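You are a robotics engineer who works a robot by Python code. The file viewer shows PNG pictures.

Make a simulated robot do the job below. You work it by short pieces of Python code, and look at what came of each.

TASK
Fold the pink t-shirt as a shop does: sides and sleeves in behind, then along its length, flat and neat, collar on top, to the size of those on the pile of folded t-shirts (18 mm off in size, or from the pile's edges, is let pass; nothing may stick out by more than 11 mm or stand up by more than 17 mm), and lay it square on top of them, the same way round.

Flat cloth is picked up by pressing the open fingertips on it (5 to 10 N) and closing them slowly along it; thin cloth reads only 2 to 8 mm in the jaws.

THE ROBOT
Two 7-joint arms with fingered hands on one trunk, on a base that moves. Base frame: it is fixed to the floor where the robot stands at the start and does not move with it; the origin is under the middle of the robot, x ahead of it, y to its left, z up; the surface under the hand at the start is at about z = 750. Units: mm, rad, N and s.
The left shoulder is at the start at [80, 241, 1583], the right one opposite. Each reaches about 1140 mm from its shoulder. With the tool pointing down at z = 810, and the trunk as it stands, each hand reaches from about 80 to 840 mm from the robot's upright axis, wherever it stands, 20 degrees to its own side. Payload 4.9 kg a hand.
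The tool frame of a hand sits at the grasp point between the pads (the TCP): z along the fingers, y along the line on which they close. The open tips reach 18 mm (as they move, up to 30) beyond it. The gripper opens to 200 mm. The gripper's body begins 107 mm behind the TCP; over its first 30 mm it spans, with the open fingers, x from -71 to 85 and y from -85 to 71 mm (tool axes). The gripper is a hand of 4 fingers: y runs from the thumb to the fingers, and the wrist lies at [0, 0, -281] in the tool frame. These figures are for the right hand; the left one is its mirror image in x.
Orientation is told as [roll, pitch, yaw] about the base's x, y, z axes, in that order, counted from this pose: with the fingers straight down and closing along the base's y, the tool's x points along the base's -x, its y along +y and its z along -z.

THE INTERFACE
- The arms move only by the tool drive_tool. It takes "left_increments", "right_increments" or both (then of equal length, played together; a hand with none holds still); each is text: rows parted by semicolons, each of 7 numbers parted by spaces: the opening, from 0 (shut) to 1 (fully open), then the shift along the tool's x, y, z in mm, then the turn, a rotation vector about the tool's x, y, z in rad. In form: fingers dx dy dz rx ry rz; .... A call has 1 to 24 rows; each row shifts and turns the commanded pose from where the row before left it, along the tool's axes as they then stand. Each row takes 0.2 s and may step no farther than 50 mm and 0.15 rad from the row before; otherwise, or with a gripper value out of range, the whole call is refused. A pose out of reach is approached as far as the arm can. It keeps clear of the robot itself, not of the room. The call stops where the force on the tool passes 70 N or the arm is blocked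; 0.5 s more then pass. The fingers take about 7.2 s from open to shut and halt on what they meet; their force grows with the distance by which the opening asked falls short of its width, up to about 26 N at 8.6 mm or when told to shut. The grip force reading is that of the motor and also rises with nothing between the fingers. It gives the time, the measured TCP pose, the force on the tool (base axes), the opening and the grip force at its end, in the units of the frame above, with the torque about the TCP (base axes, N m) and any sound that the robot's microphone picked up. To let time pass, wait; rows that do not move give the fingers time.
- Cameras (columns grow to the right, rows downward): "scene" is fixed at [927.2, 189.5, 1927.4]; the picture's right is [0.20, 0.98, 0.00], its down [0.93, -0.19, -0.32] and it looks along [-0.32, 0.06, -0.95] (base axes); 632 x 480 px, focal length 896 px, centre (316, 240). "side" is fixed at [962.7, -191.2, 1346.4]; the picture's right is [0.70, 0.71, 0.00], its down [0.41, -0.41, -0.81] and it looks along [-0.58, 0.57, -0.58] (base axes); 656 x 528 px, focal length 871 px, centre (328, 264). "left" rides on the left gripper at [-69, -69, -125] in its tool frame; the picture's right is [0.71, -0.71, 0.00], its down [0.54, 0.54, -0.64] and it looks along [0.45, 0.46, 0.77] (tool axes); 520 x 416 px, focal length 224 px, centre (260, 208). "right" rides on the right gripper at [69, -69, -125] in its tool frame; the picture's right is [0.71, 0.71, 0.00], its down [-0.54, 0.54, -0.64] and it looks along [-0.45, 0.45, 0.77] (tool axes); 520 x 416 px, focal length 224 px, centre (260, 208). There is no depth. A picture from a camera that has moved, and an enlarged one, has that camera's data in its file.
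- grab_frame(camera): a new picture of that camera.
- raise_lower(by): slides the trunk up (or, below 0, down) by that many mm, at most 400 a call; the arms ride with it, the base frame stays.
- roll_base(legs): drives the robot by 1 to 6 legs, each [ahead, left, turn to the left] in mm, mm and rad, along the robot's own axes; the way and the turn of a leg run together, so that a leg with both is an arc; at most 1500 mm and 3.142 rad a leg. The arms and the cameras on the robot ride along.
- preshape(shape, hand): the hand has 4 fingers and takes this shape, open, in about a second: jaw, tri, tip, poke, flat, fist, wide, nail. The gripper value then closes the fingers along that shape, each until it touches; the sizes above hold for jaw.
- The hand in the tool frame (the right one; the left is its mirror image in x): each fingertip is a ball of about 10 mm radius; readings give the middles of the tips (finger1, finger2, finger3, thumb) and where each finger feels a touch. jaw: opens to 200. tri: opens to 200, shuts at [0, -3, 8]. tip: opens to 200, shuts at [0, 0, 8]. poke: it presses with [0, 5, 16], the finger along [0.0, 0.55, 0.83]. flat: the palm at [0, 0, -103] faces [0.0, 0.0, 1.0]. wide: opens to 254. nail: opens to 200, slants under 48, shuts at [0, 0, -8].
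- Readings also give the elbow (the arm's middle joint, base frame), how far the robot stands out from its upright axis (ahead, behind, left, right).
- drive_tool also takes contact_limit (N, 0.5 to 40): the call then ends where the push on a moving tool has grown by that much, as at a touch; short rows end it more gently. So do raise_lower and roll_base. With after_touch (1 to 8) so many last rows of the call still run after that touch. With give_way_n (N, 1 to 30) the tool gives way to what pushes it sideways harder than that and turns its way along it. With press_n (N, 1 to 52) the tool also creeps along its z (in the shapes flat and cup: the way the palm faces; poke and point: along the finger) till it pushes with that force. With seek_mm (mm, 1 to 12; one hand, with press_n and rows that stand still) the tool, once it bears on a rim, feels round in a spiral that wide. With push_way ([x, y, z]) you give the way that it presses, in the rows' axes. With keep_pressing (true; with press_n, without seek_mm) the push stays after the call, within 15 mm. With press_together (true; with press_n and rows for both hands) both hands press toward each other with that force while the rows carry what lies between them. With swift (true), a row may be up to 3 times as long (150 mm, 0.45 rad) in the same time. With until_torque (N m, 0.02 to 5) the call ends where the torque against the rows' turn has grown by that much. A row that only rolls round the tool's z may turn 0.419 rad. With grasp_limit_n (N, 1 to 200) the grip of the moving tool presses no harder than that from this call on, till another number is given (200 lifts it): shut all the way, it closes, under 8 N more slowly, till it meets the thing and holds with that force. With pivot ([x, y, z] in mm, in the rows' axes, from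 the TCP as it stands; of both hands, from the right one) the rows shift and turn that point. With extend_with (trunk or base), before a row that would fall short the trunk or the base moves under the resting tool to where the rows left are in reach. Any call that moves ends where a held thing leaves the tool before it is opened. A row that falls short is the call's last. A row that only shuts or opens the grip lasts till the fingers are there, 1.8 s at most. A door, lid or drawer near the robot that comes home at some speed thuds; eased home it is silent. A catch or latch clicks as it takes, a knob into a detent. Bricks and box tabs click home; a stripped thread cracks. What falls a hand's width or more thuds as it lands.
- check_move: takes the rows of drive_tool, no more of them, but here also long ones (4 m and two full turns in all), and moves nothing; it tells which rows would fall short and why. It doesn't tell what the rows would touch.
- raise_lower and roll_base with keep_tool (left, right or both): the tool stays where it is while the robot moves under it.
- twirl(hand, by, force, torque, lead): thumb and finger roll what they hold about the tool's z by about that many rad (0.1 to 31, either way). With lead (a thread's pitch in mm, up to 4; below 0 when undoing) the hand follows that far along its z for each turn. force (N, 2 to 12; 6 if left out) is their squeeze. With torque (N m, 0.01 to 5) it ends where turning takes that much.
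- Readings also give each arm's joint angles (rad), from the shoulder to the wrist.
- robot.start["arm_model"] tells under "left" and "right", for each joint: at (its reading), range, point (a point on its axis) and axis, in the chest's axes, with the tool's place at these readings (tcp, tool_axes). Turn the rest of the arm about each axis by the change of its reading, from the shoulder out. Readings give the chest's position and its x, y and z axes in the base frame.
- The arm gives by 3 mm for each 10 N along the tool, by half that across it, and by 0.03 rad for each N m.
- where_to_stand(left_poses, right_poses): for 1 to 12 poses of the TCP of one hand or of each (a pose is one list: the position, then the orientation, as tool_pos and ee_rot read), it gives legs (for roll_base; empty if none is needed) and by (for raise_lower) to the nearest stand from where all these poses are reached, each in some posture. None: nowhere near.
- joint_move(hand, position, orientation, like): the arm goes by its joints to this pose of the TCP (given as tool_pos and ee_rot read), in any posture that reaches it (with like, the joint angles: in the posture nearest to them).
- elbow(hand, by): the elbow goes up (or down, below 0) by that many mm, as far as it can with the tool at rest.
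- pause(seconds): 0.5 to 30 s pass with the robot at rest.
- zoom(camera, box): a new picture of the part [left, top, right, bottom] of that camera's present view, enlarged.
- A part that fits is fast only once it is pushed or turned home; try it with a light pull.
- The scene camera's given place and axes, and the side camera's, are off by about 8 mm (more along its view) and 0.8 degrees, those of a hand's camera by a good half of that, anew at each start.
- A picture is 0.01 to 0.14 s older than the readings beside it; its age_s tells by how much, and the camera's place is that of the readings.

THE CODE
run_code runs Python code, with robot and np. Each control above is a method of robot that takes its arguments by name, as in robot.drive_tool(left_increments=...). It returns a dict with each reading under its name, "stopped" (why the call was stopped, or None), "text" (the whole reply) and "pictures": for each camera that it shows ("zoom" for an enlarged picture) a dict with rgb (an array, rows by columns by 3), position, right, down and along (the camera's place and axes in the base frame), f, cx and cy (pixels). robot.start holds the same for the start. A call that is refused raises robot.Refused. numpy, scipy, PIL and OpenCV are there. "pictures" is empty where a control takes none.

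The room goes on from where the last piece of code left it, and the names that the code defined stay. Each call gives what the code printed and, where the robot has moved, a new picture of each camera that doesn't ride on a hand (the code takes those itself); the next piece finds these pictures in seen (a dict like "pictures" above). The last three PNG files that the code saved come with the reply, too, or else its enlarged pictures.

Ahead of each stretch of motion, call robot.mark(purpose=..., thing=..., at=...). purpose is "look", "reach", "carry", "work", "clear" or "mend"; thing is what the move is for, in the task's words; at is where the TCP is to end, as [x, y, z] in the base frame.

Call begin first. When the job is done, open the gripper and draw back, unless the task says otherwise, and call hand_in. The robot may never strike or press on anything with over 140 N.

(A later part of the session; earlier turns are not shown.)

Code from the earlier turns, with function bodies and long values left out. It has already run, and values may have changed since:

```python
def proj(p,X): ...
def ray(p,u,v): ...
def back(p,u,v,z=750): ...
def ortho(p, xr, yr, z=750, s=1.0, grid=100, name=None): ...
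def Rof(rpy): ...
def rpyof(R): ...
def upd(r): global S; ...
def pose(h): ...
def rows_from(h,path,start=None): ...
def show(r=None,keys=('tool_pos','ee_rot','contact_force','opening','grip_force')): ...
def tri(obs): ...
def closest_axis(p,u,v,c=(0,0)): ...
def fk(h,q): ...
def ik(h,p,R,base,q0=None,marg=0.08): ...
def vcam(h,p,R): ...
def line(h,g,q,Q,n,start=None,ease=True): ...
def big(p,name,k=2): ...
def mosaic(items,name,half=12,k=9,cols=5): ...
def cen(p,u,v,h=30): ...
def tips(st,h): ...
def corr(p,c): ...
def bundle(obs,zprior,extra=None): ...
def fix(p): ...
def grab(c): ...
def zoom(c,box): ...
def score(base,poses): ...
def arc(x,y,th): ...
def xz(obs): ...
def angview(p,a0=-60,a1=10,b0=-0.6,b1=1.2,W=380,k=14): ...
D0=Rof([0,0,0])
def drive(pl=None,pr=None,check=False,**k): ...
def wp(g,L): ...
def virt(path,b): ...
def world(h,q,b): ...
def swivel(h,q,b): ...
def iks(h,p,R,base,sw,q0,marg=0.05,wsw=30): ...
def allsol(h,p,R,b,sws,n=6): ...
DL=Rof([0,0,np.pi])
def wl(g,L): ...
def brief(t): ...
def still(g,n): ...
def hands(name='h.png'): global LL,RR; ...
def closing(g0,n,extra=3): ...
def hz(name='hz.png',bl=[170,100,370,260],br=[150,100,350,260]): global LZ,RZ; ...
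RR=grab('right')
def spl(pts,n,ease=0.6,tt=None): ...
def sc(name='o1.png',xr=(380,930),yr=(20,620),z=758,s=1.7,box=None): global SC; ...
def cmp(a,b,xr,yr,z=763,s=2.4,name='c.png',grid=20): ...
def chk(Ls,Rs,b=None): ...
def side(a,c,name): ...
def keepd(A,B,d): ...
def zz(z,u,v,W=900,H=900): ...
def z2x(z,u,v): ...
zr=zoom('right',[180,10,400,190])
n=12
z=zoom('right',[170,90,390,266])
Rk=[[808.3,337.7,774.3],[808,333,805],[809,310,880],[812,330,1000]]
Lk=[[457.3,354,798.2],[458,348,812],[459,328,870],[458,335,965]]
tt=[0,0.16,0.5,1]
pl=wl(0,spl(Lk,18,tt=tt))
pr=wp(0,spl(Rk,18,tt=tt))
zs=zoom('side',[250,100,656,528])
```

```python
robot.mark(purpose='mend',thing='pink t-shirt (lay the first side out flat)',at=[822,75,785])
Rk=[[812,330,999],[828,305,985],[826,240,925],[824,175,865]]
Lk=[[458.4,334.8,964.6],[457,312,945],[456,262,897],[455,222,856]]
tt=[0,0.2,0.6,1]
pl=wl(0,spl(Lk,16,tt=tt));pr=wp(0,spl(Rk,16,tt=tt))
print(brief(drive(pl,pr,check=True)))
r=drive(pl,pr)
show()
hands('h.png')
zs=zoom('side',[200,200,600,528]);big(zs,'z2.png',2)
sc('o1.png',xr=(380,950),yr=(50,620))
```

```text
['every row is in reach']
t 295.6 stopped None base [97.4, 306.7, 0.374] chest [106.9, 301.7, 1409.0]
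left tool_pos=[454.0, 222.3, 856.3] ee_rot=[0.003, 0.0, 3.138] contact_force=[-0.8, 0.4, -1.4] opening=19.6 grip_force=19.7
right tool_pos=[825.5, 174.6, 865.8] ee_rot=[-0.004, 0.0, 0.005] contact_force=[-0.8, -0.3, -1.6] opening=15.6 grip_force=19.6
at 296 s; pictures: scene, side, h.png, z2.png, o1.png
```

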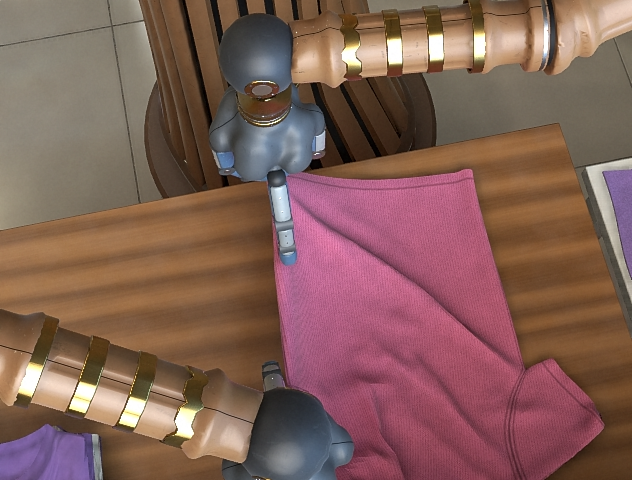

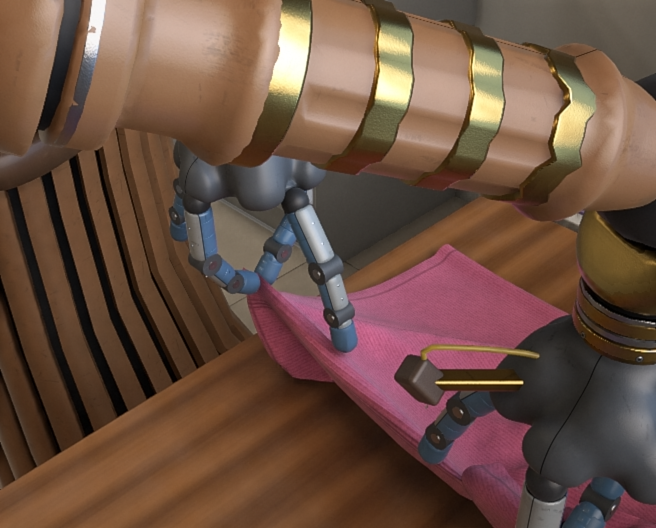

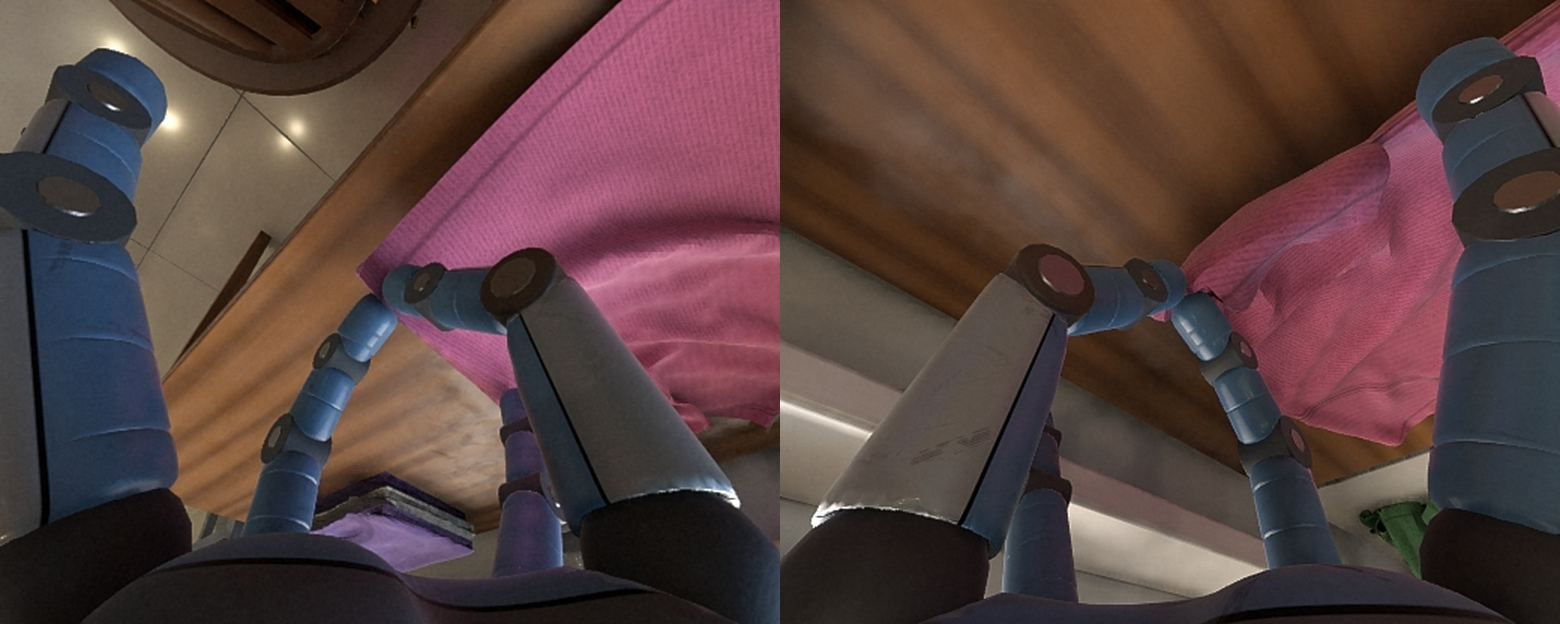

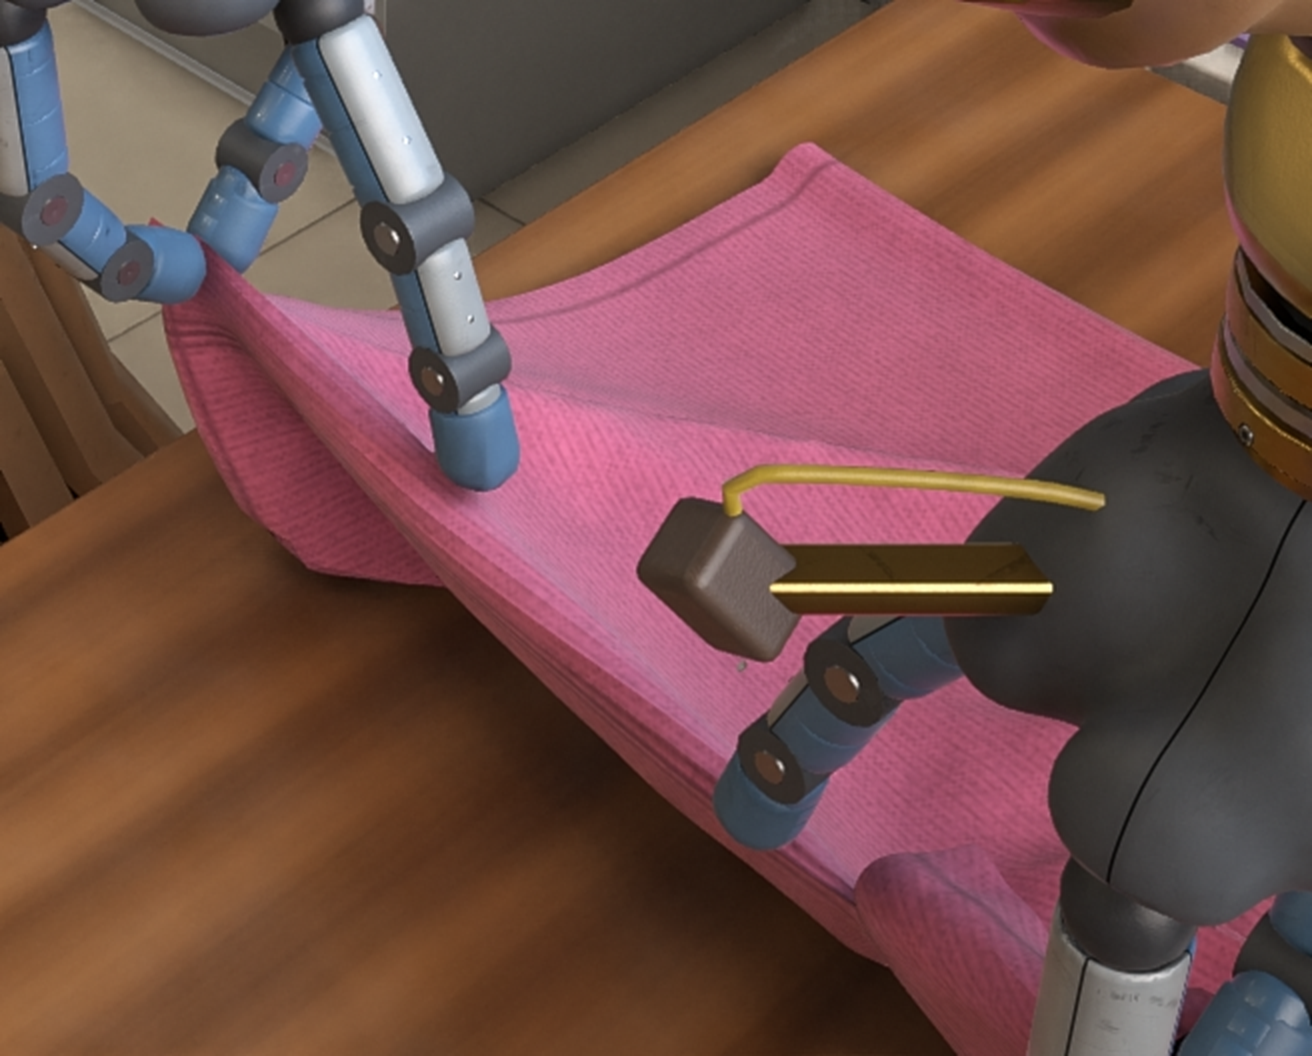

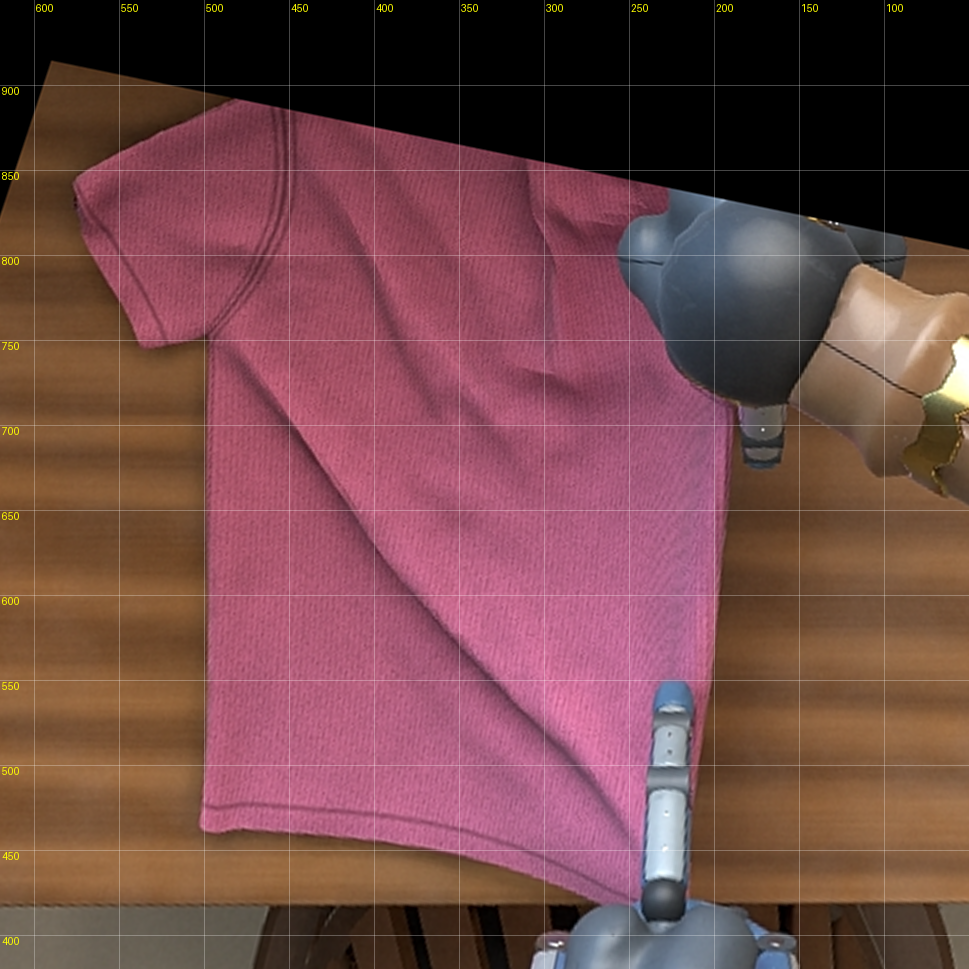

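```python
Rk=[[825.5,174.6,865.8],[825,140,838],[824,104,808],[823,72,786]]
Lk=[[454,222.3,856.3],[456,201,835],[459,198,812],[462,206,787]]
tt=[0,0.33,0.66,1]
r=drive(wl(0,spl(Lk,13,tt=tt)),wp(0,spl(Rk,13,tt=tt)))
show()
hands('h.png')
sc('o1.png',xr=(380,950),yr=(20,620))
z=zoom('left',[170,110,350,290]);big(z,'z1.png',2)
```

```text
t 298.9 stopped None base [97.4, 306.7, 0.374] chest [106.6, 301.1, 1409.6]
left tool_pos=[462.0, 205.6, 787.5] ee_rot=[0.005, 0.0, 3.138] contact_force=[-0.3, -0.2, -0.6] opening=19.6 grip_force=20.3
right tool_pos=[822.5, 71.3, 786.3] ee_rot=[-0.002, 0.002, -0.002] contact_force=[-0.5, 0.5, -1.3] opening=15.6 grip_force=19.8
at 299 s; pictures: scene, side, h.png, o1.png, z1.png
```

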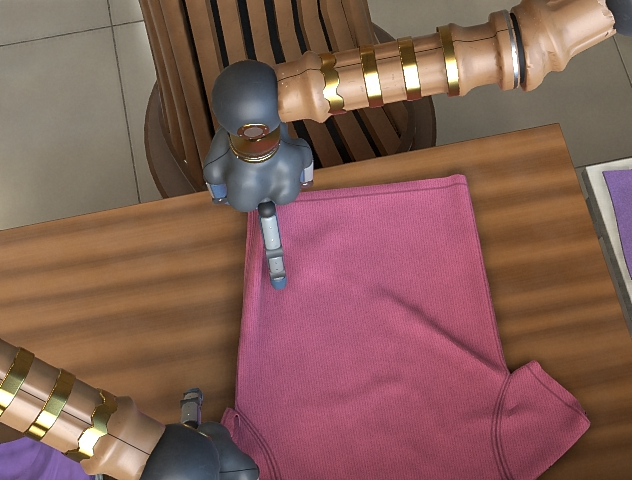

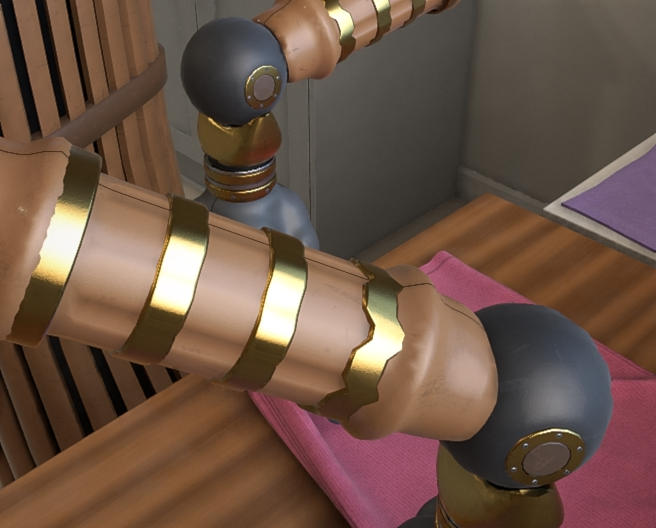

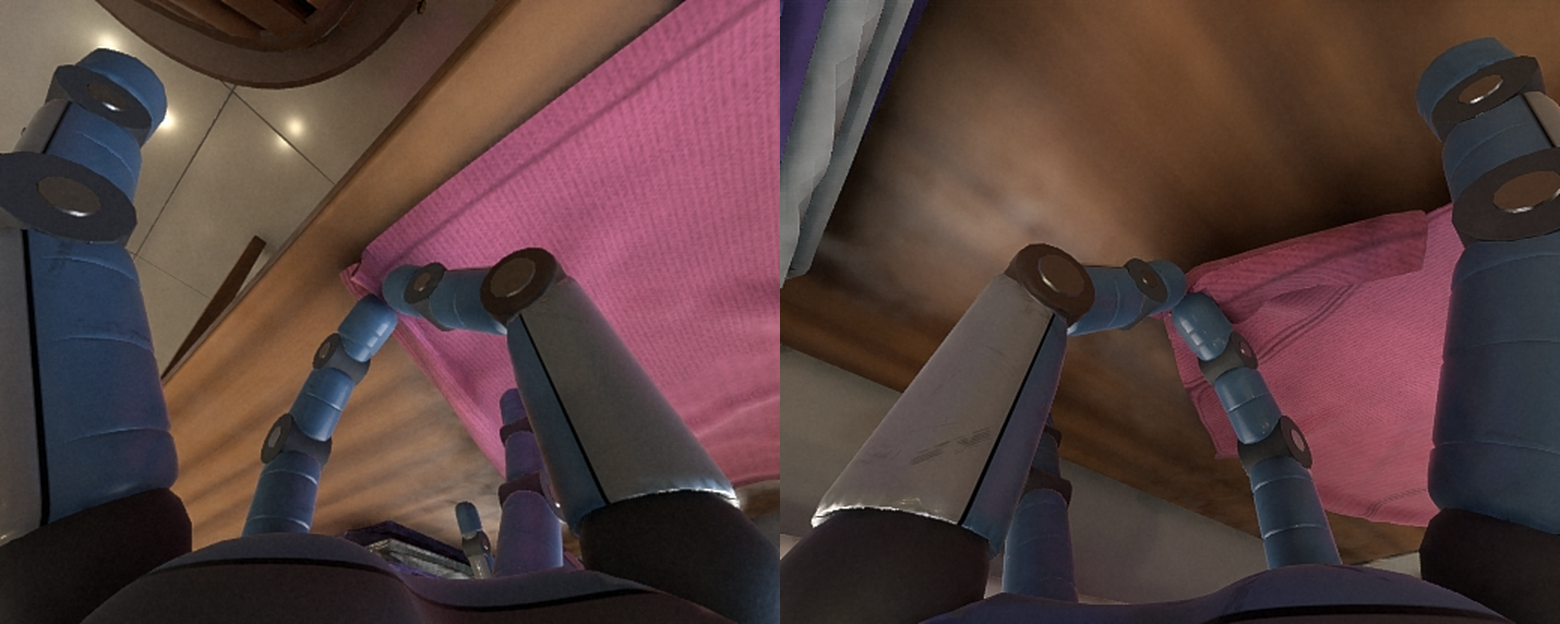

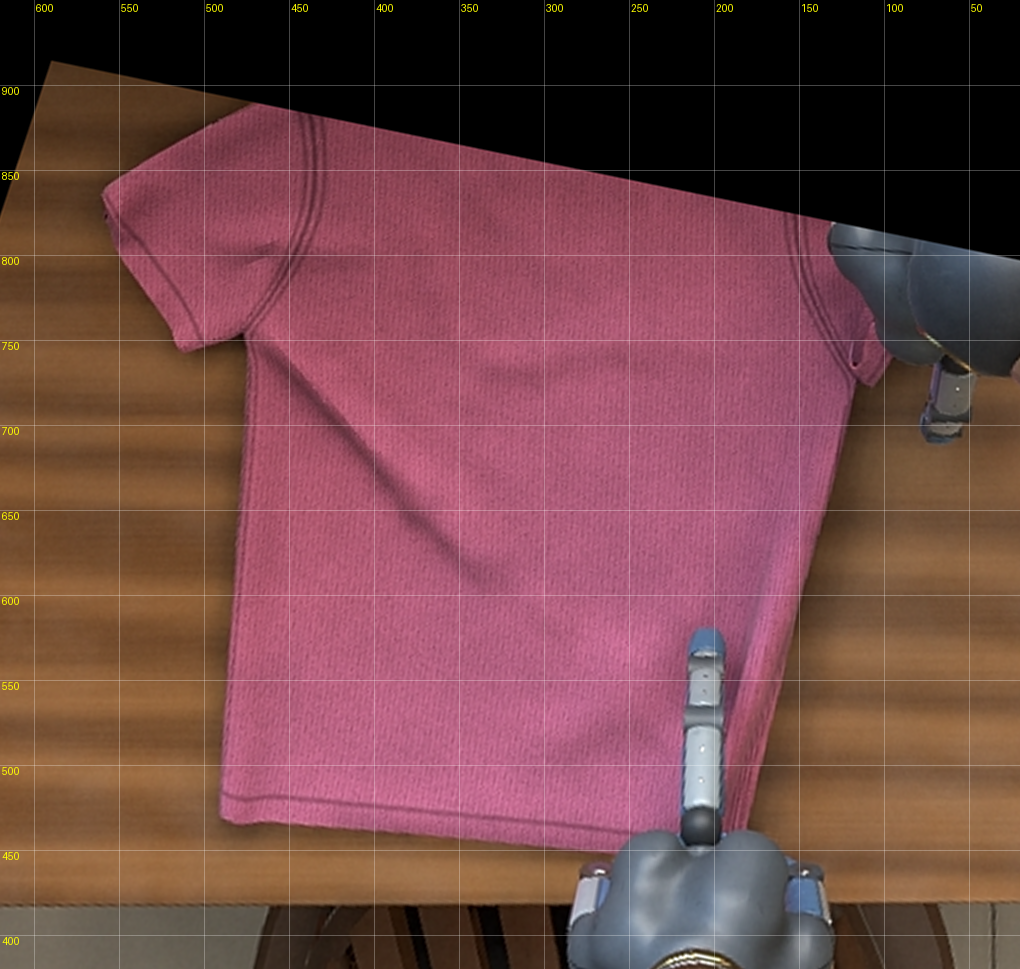

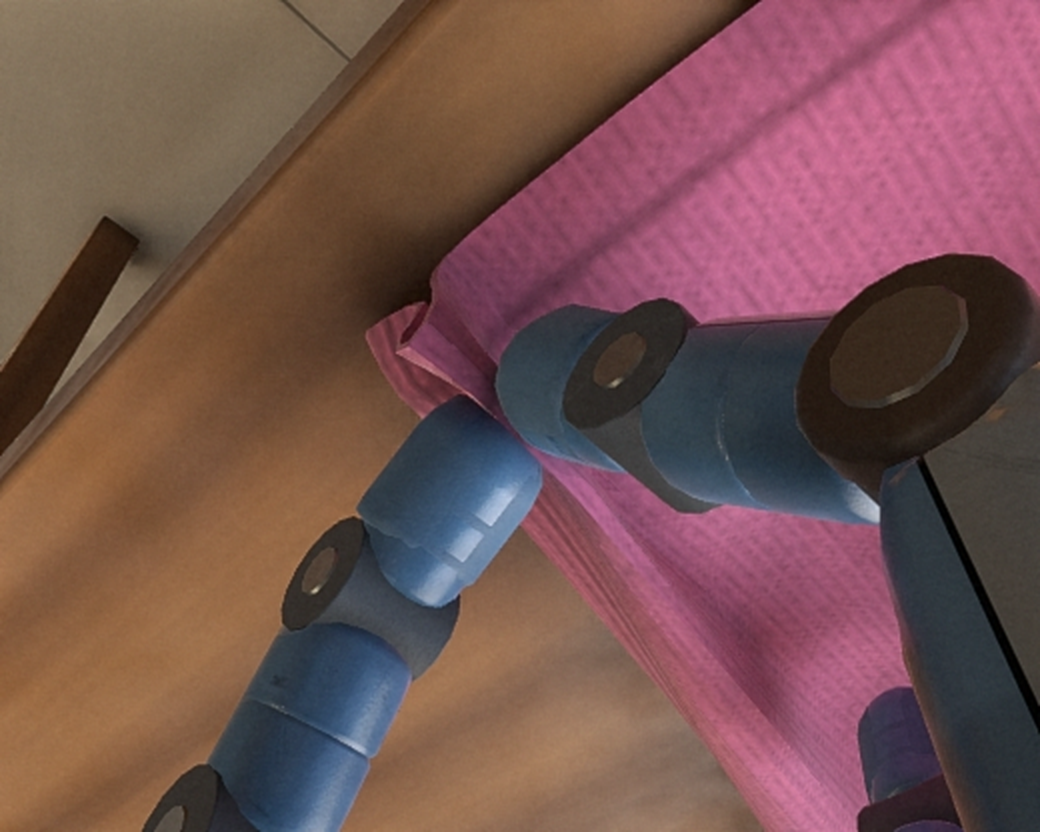

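```python
robot.mark(purpose='mend',thing='pink t-shirt (let go to take true corner grips)',at=[815,62,830])
gl=[0.0,0.0,0.12,0.15,0.18,0.2,0.2,0.2,0.2,0.2,0.2,0.2]
Lp=[[462,211,786],[462,216,785],[462,219,785],[462,222,785],[462,225,785.5],[462,228,787],[462,232,792],[462,232,802],[463,224,814],[464,210,824],[465,196,829],[465,188,830]]
gr=[0,0,0.1,0.13,0.16,0.19,0.22,0.24,0.26,0.26,0.26,0.26]
Rp=[[822.5,71,785],[822.5,70,784],[822.5,68,784],[822.5,65,784],[822.5,62,784.5],[822,59,786],[821,56,791],[820,55,800],[818,55,812],[816,57,822],[815,60,828],[815,62,830]]
r=drive([(g,np.array(p,float),DL) for g,p in zip(gl,Lp)],[(g,np.array(p,float),D0) for g,p in zip(gr,Rp)])
show()
hands('h.png')
o=ortho(fix(RR),(680,980),(0,300),z=762,s=3,grid=25,name='o2.png')
z=zoom('left',[200,80,380,260]);big(z,'z1.png',2)
```

```text
t 302.1 stopped None base [97.4, 306.7, 0.374] chest [106.8, 300.7, 1409.9]
left tool_pos=[465.1, 187.5, 829.1] ee_rot=[-0.007, 0.0, -3.136] contact_force=[-0.1, 1.0, -0.4] opening=39.3 grip_force=0.0
right tool_pos=[815.7, 62.1, 829.8] ee_rot=[0.004, -0.002, 0.004] contact_force=[-0.4, -0.7, -1.2] opening=51.1 grip_force=0.0
at 302 s; pictures: scene, side, h.png, o2.png, z1.png
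```

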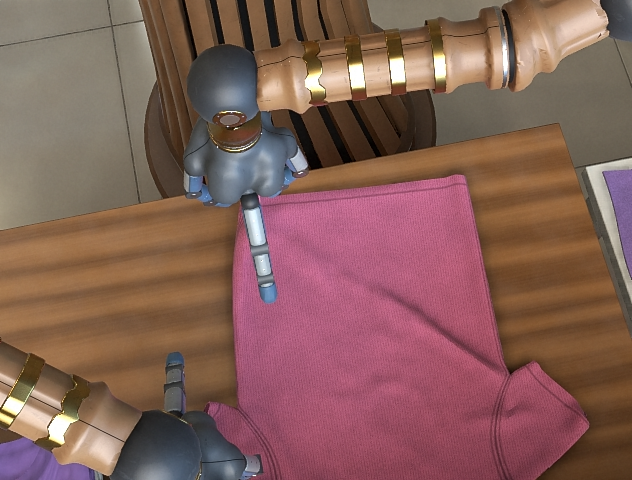

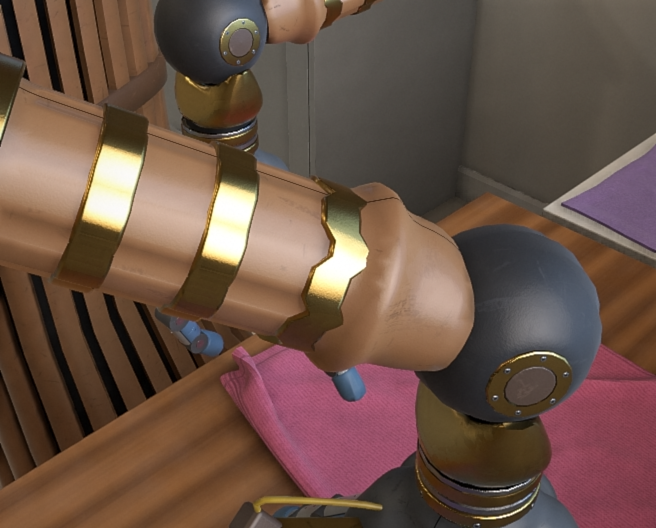

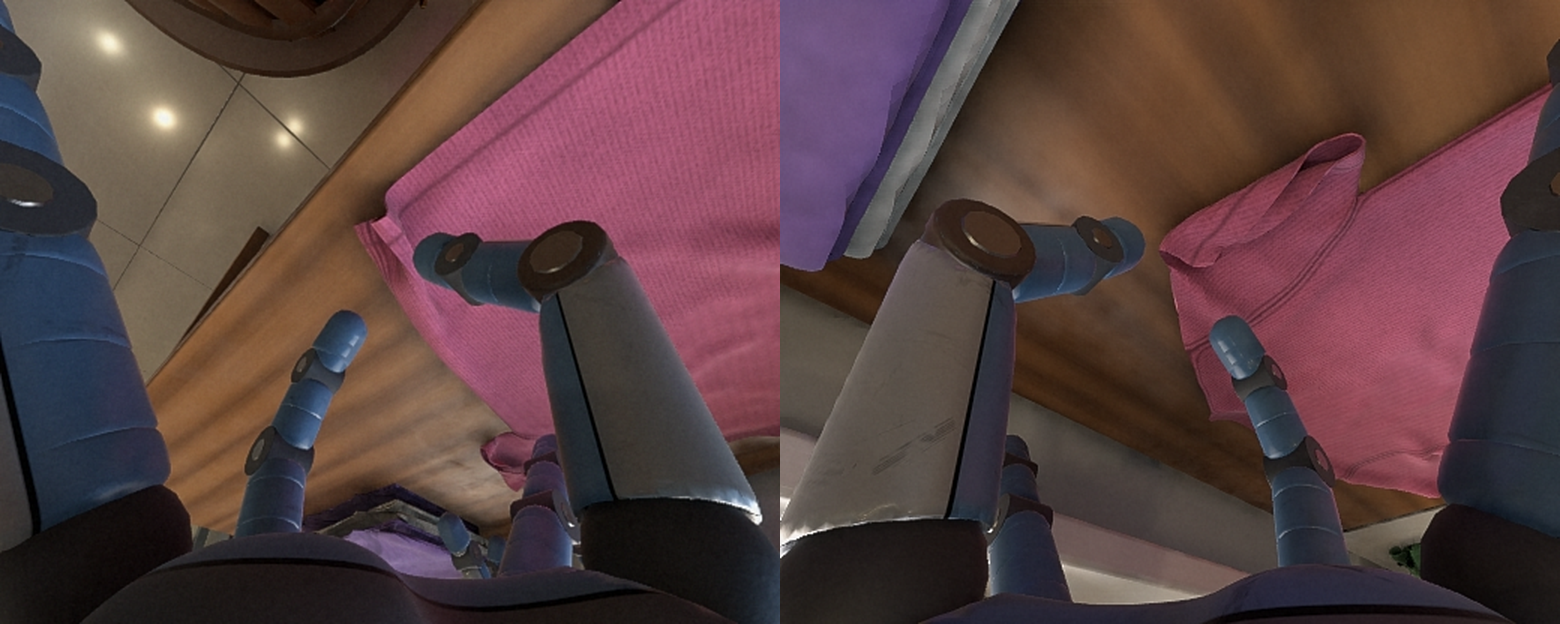

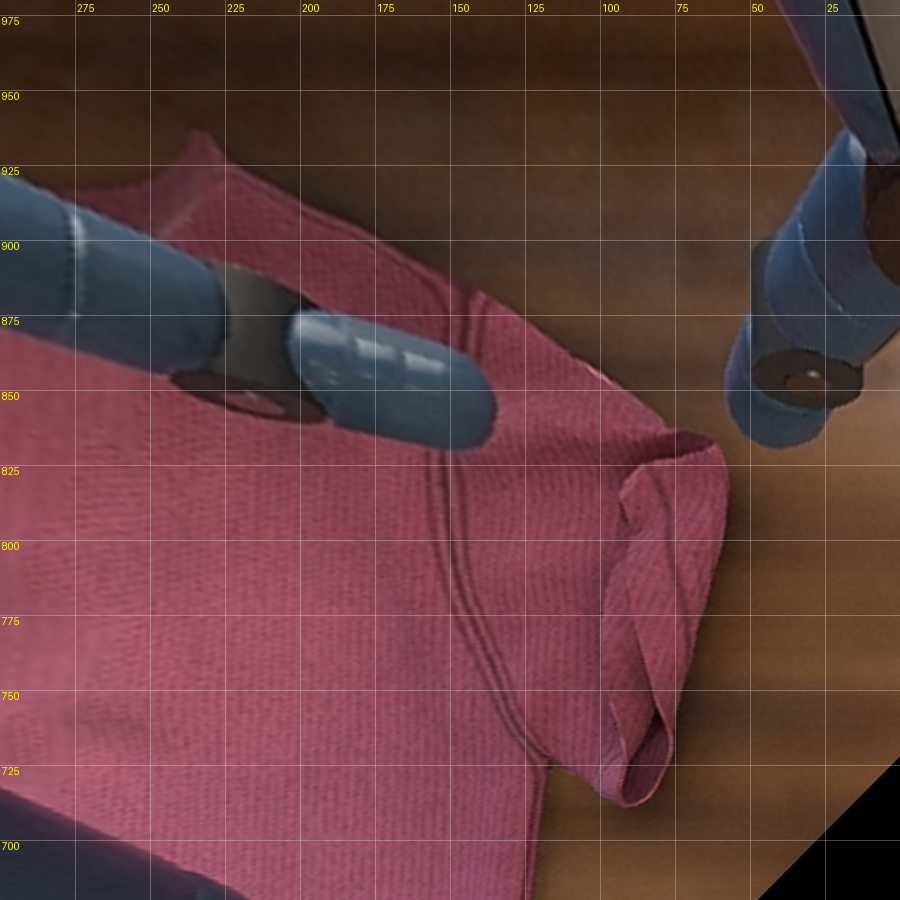

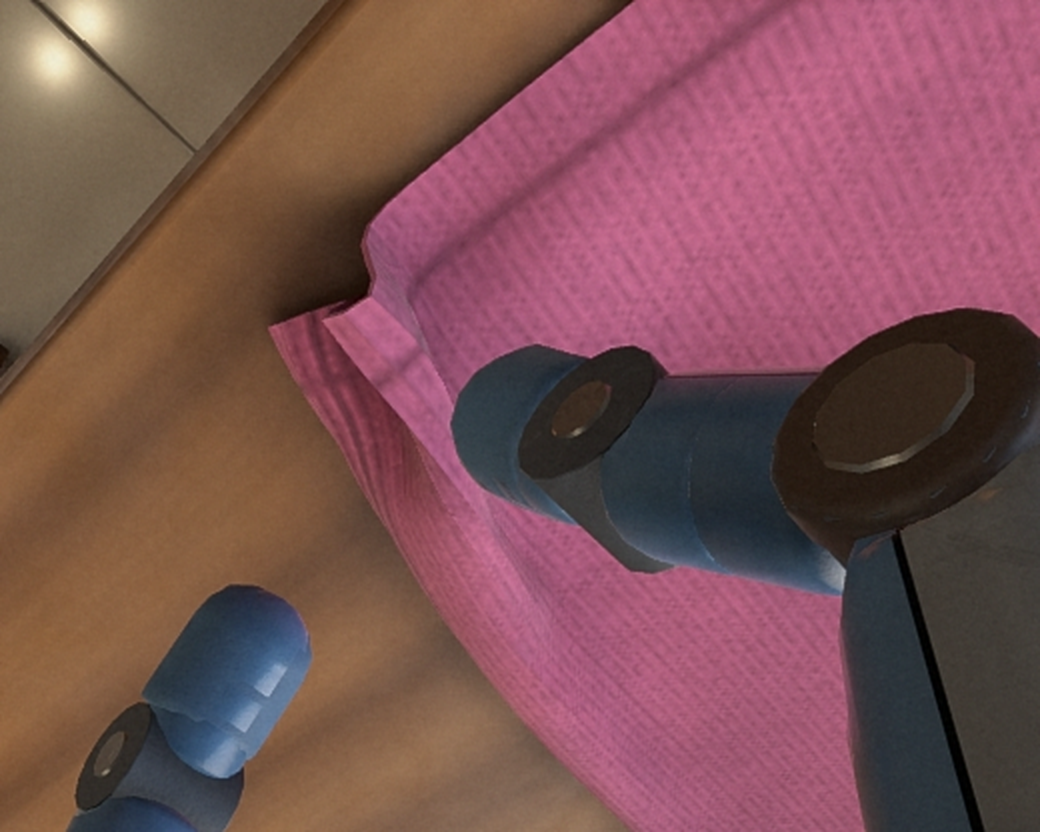

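```python
z1=z
z2=zoom('side',[205,335,305,415]);big(z2,'z2.png',2)
z3=zoom('right',[235,70,405,206]);big(z3,'z3.png',2)
z4=zoom('left',[300,265,380,329]);big(z4,'z4.png',2)
```

```text
at 302 s; pictures: z2.png, z3.png, z4.png
```

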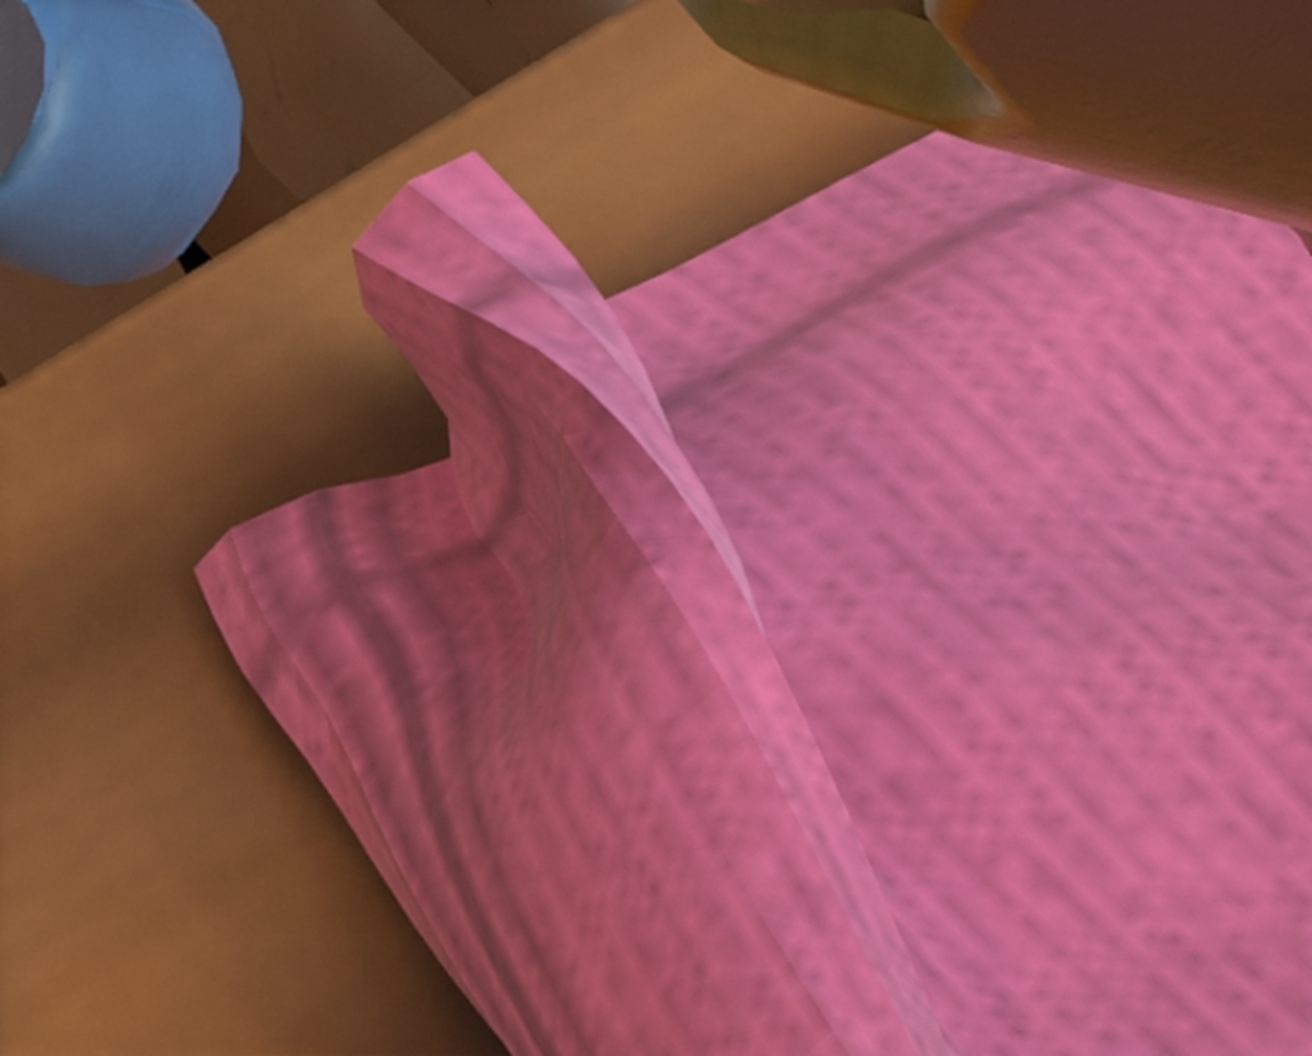

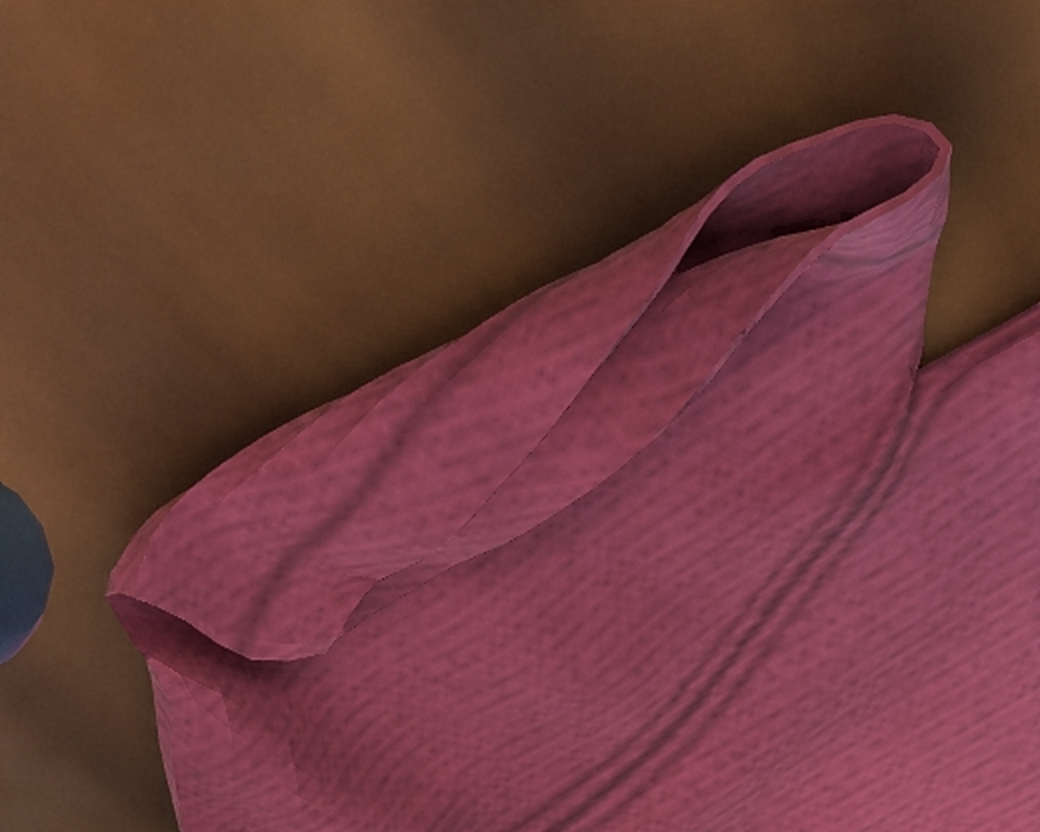

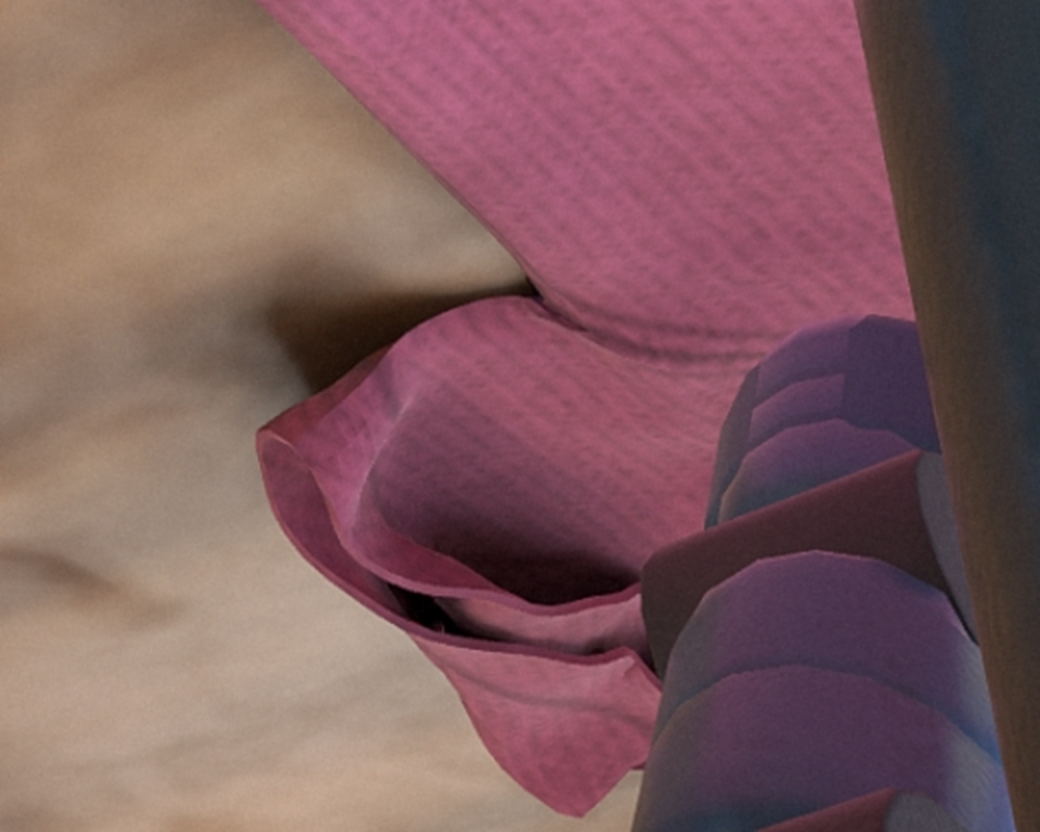

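```python
print('edge',tri([z2x(z2,198,570),z2x(z1,270,327)]))
print('ridge out',tri([z2x(z2,355,248),z2x(z1,325,320)]))
print('ridge in',tri([z2x(z2,473,152),z2x(z1,372,294)]))
print('seam stitch',tri([z2x(z2,345,578),z2x(z1,335,400)]))
print('cuff lower',tri([z2x(z3,945,150),z2x(z4,262,435)]))
print('cuff tip',tri([z2x(z3,328,652),z2x(z4,632,652)]))
print('cuff fold far',tri([z2x(z3,108,595),z2x(z4,582,815)]))
o=ortho(fix(z1),(420,600),(130,280),z=762,s=5,grid=25,name='o1.png')
```

```text
edge (array([445.5, 175.9, 757.2]), [0.1, 0.1])
ridge out (array([446. , 192.7, 778.9]), [0.1, 0.1])
ridge in (array([447.3, 203.4, 782.6]), [0.1, 0.1])
seam stitch (array([462.7, 177.1, 767.2]), [0.2, 0.2])
cuff lower (array([711.8,  85.6, 769.1]), [2.7, 2.7])
cuff tip (array([809. ,  85.4, 767. ]), [6.3, 6.3])
cuff fold far (array([828. ,  57.4, 772.5]), [0.6, 0.6])
at 302 s; pictures: o1.png
```

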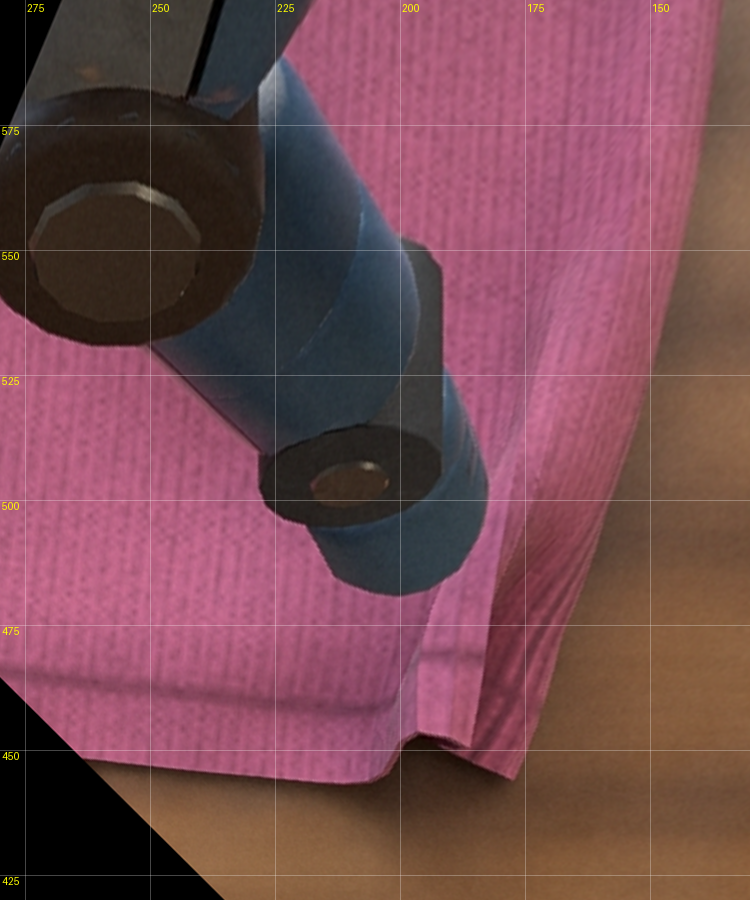

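```python
robot.mark(purpose='mend',thing='pink t-shirt (pull the hem corner flat, turn the cuff out)',at=[468,100,770])
Lp=list(spl([[465,187.5,829],[469,146,806],[470,141,790],[470,148,775]],8))+[[470,148,770.6],[470,148,769.9]]+list(spl([[470,148,769.9],[467,100,769.9]],8))
Rp=list(spl([[815.7,62,830],[794,77,805],[790,79,778]],8))+list(spl([[790,79,776.5],[790,16,775.5]],10))
gr=[0.26]*8+list(np.linspace(0.26,0.12,10))
pl=wl(0.2,Lp);pr=[(float(g),np.array(p,float),D0) for g,p in zip(gr,Rp)]
print(brief(drive(pl,pr,check=True)))
r=drive(pl,pr)
show()
hands('h.png')
sc('o1.png',xr=(380,950),yr=(-50,620))
```

```text
['every row is in reach']
t 306.1 stopped None base [97.4, 306.7, 0.374] chest [106.3, 300.2, 1409.1]
left tool_pos=[466.8, 100.4, 770.5] ee_rot=[-0.002, -0.002, 3.138] contact_force=[0.2, 1.0, 1.9] opening=40.1 grip_force=0.2
right tool_pos=[790.0, 15.8, 775.7] ee_rot=[0.0, 0.0, -0.004] contact_force=[-0.5, -0.4, -0.5] opening=28.5 grip_force=2.0
at 306 s; pictures: scene, side, h.png, o1.png
```

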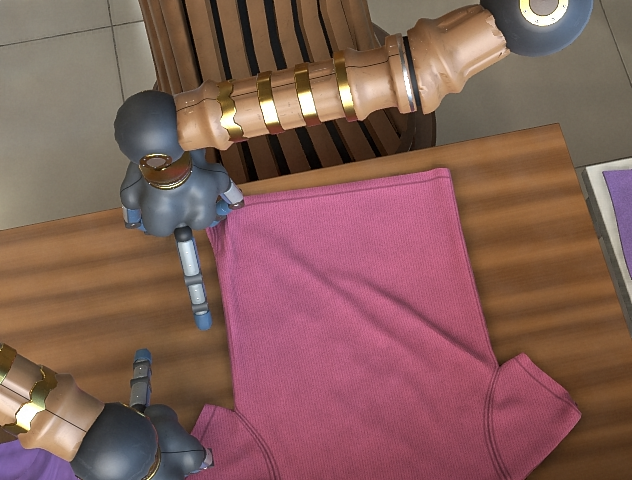

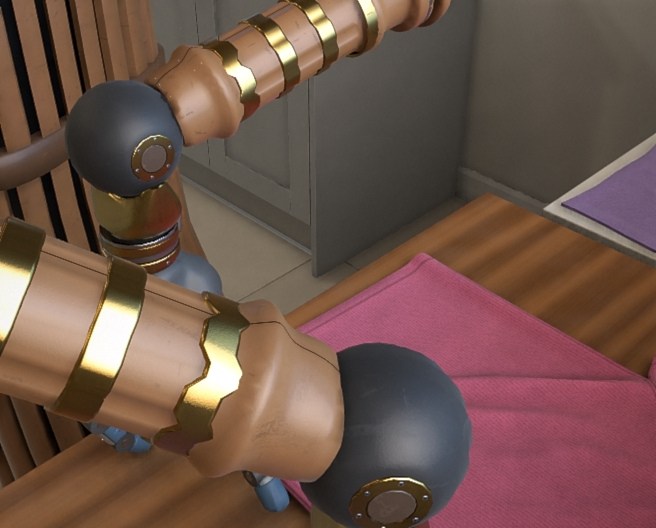

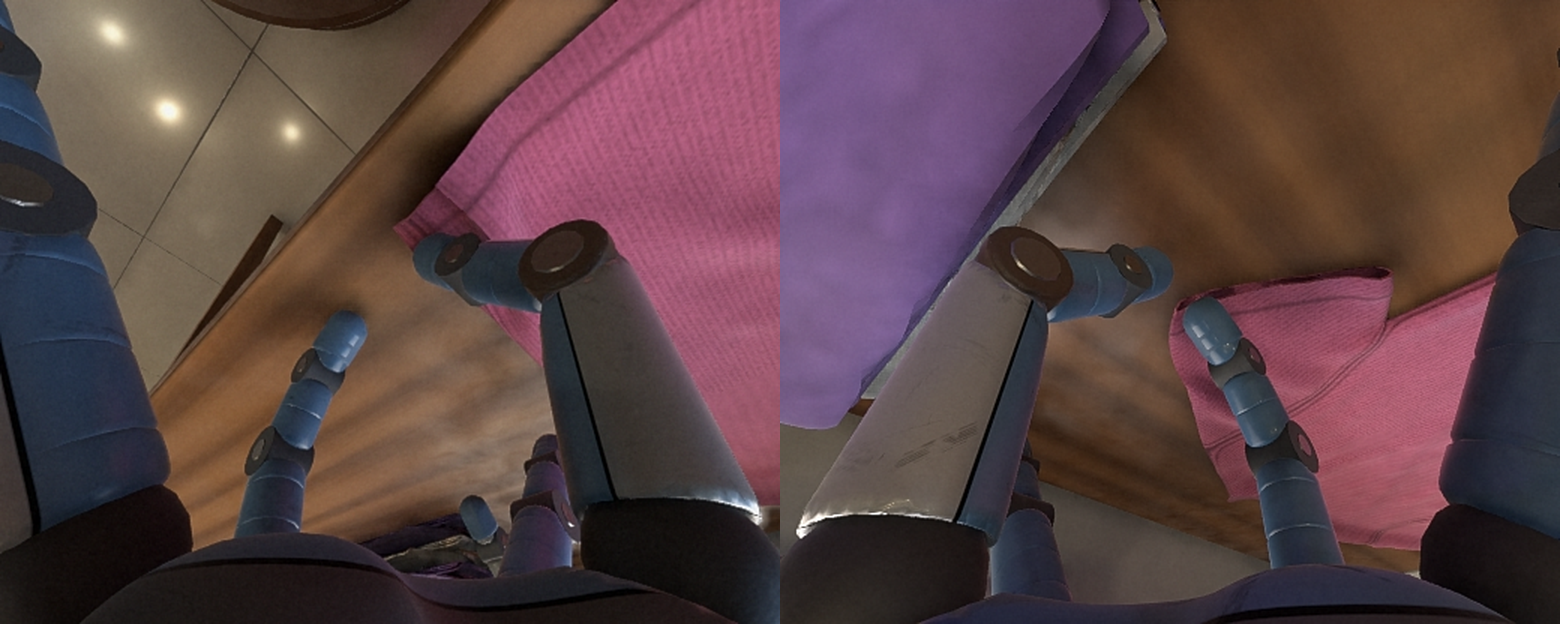

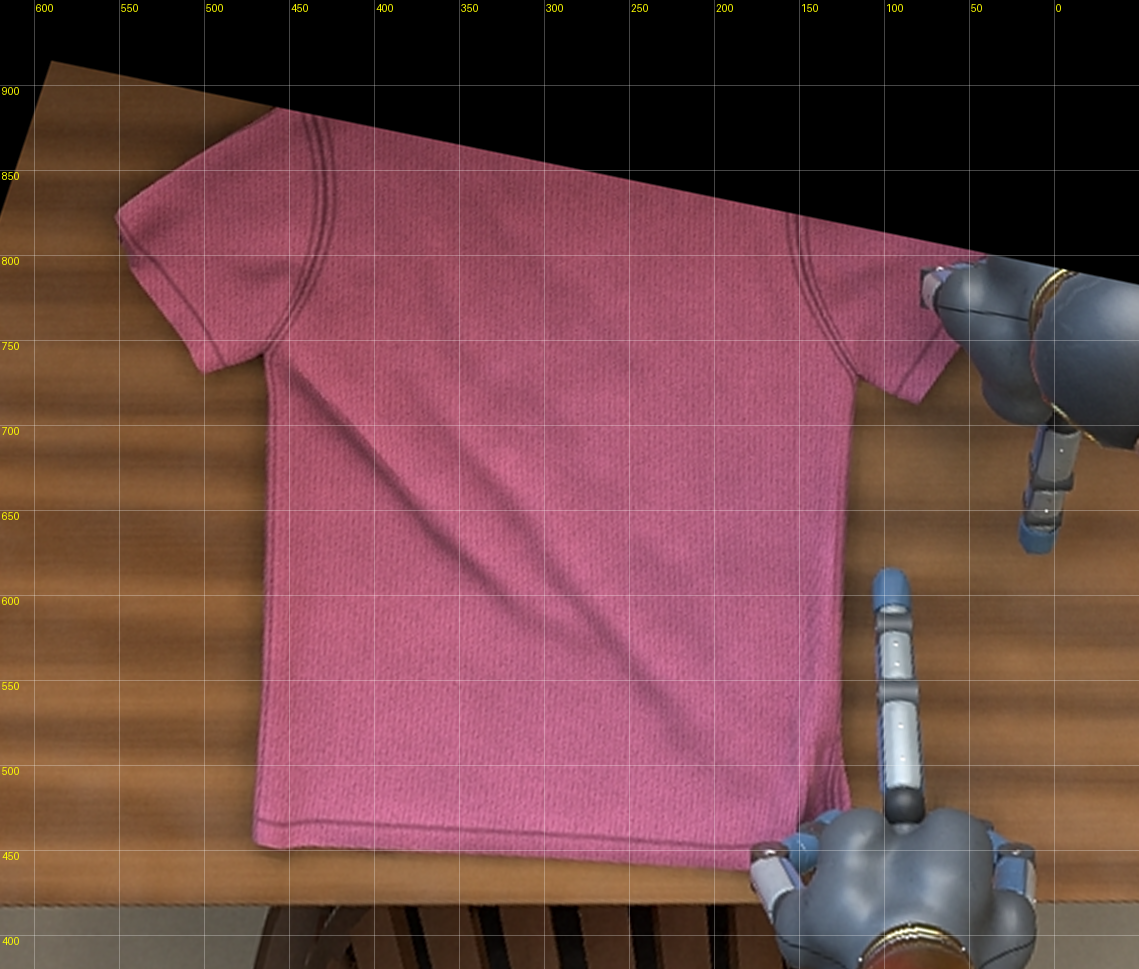

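```python
z1=zoom('left',[250,40,410,200]);big(z1,'z1.png',2)
z2=zoom('scene',[195,180,295,260]);big(z2,'z2.png',2)
o=ortho(fix(RR),(680,980),(-20,280),z=760,s=3,grid=25,name='o2.png')
```

```text
at 306 s; pictures: z1.png, z2.png, o2.png
```

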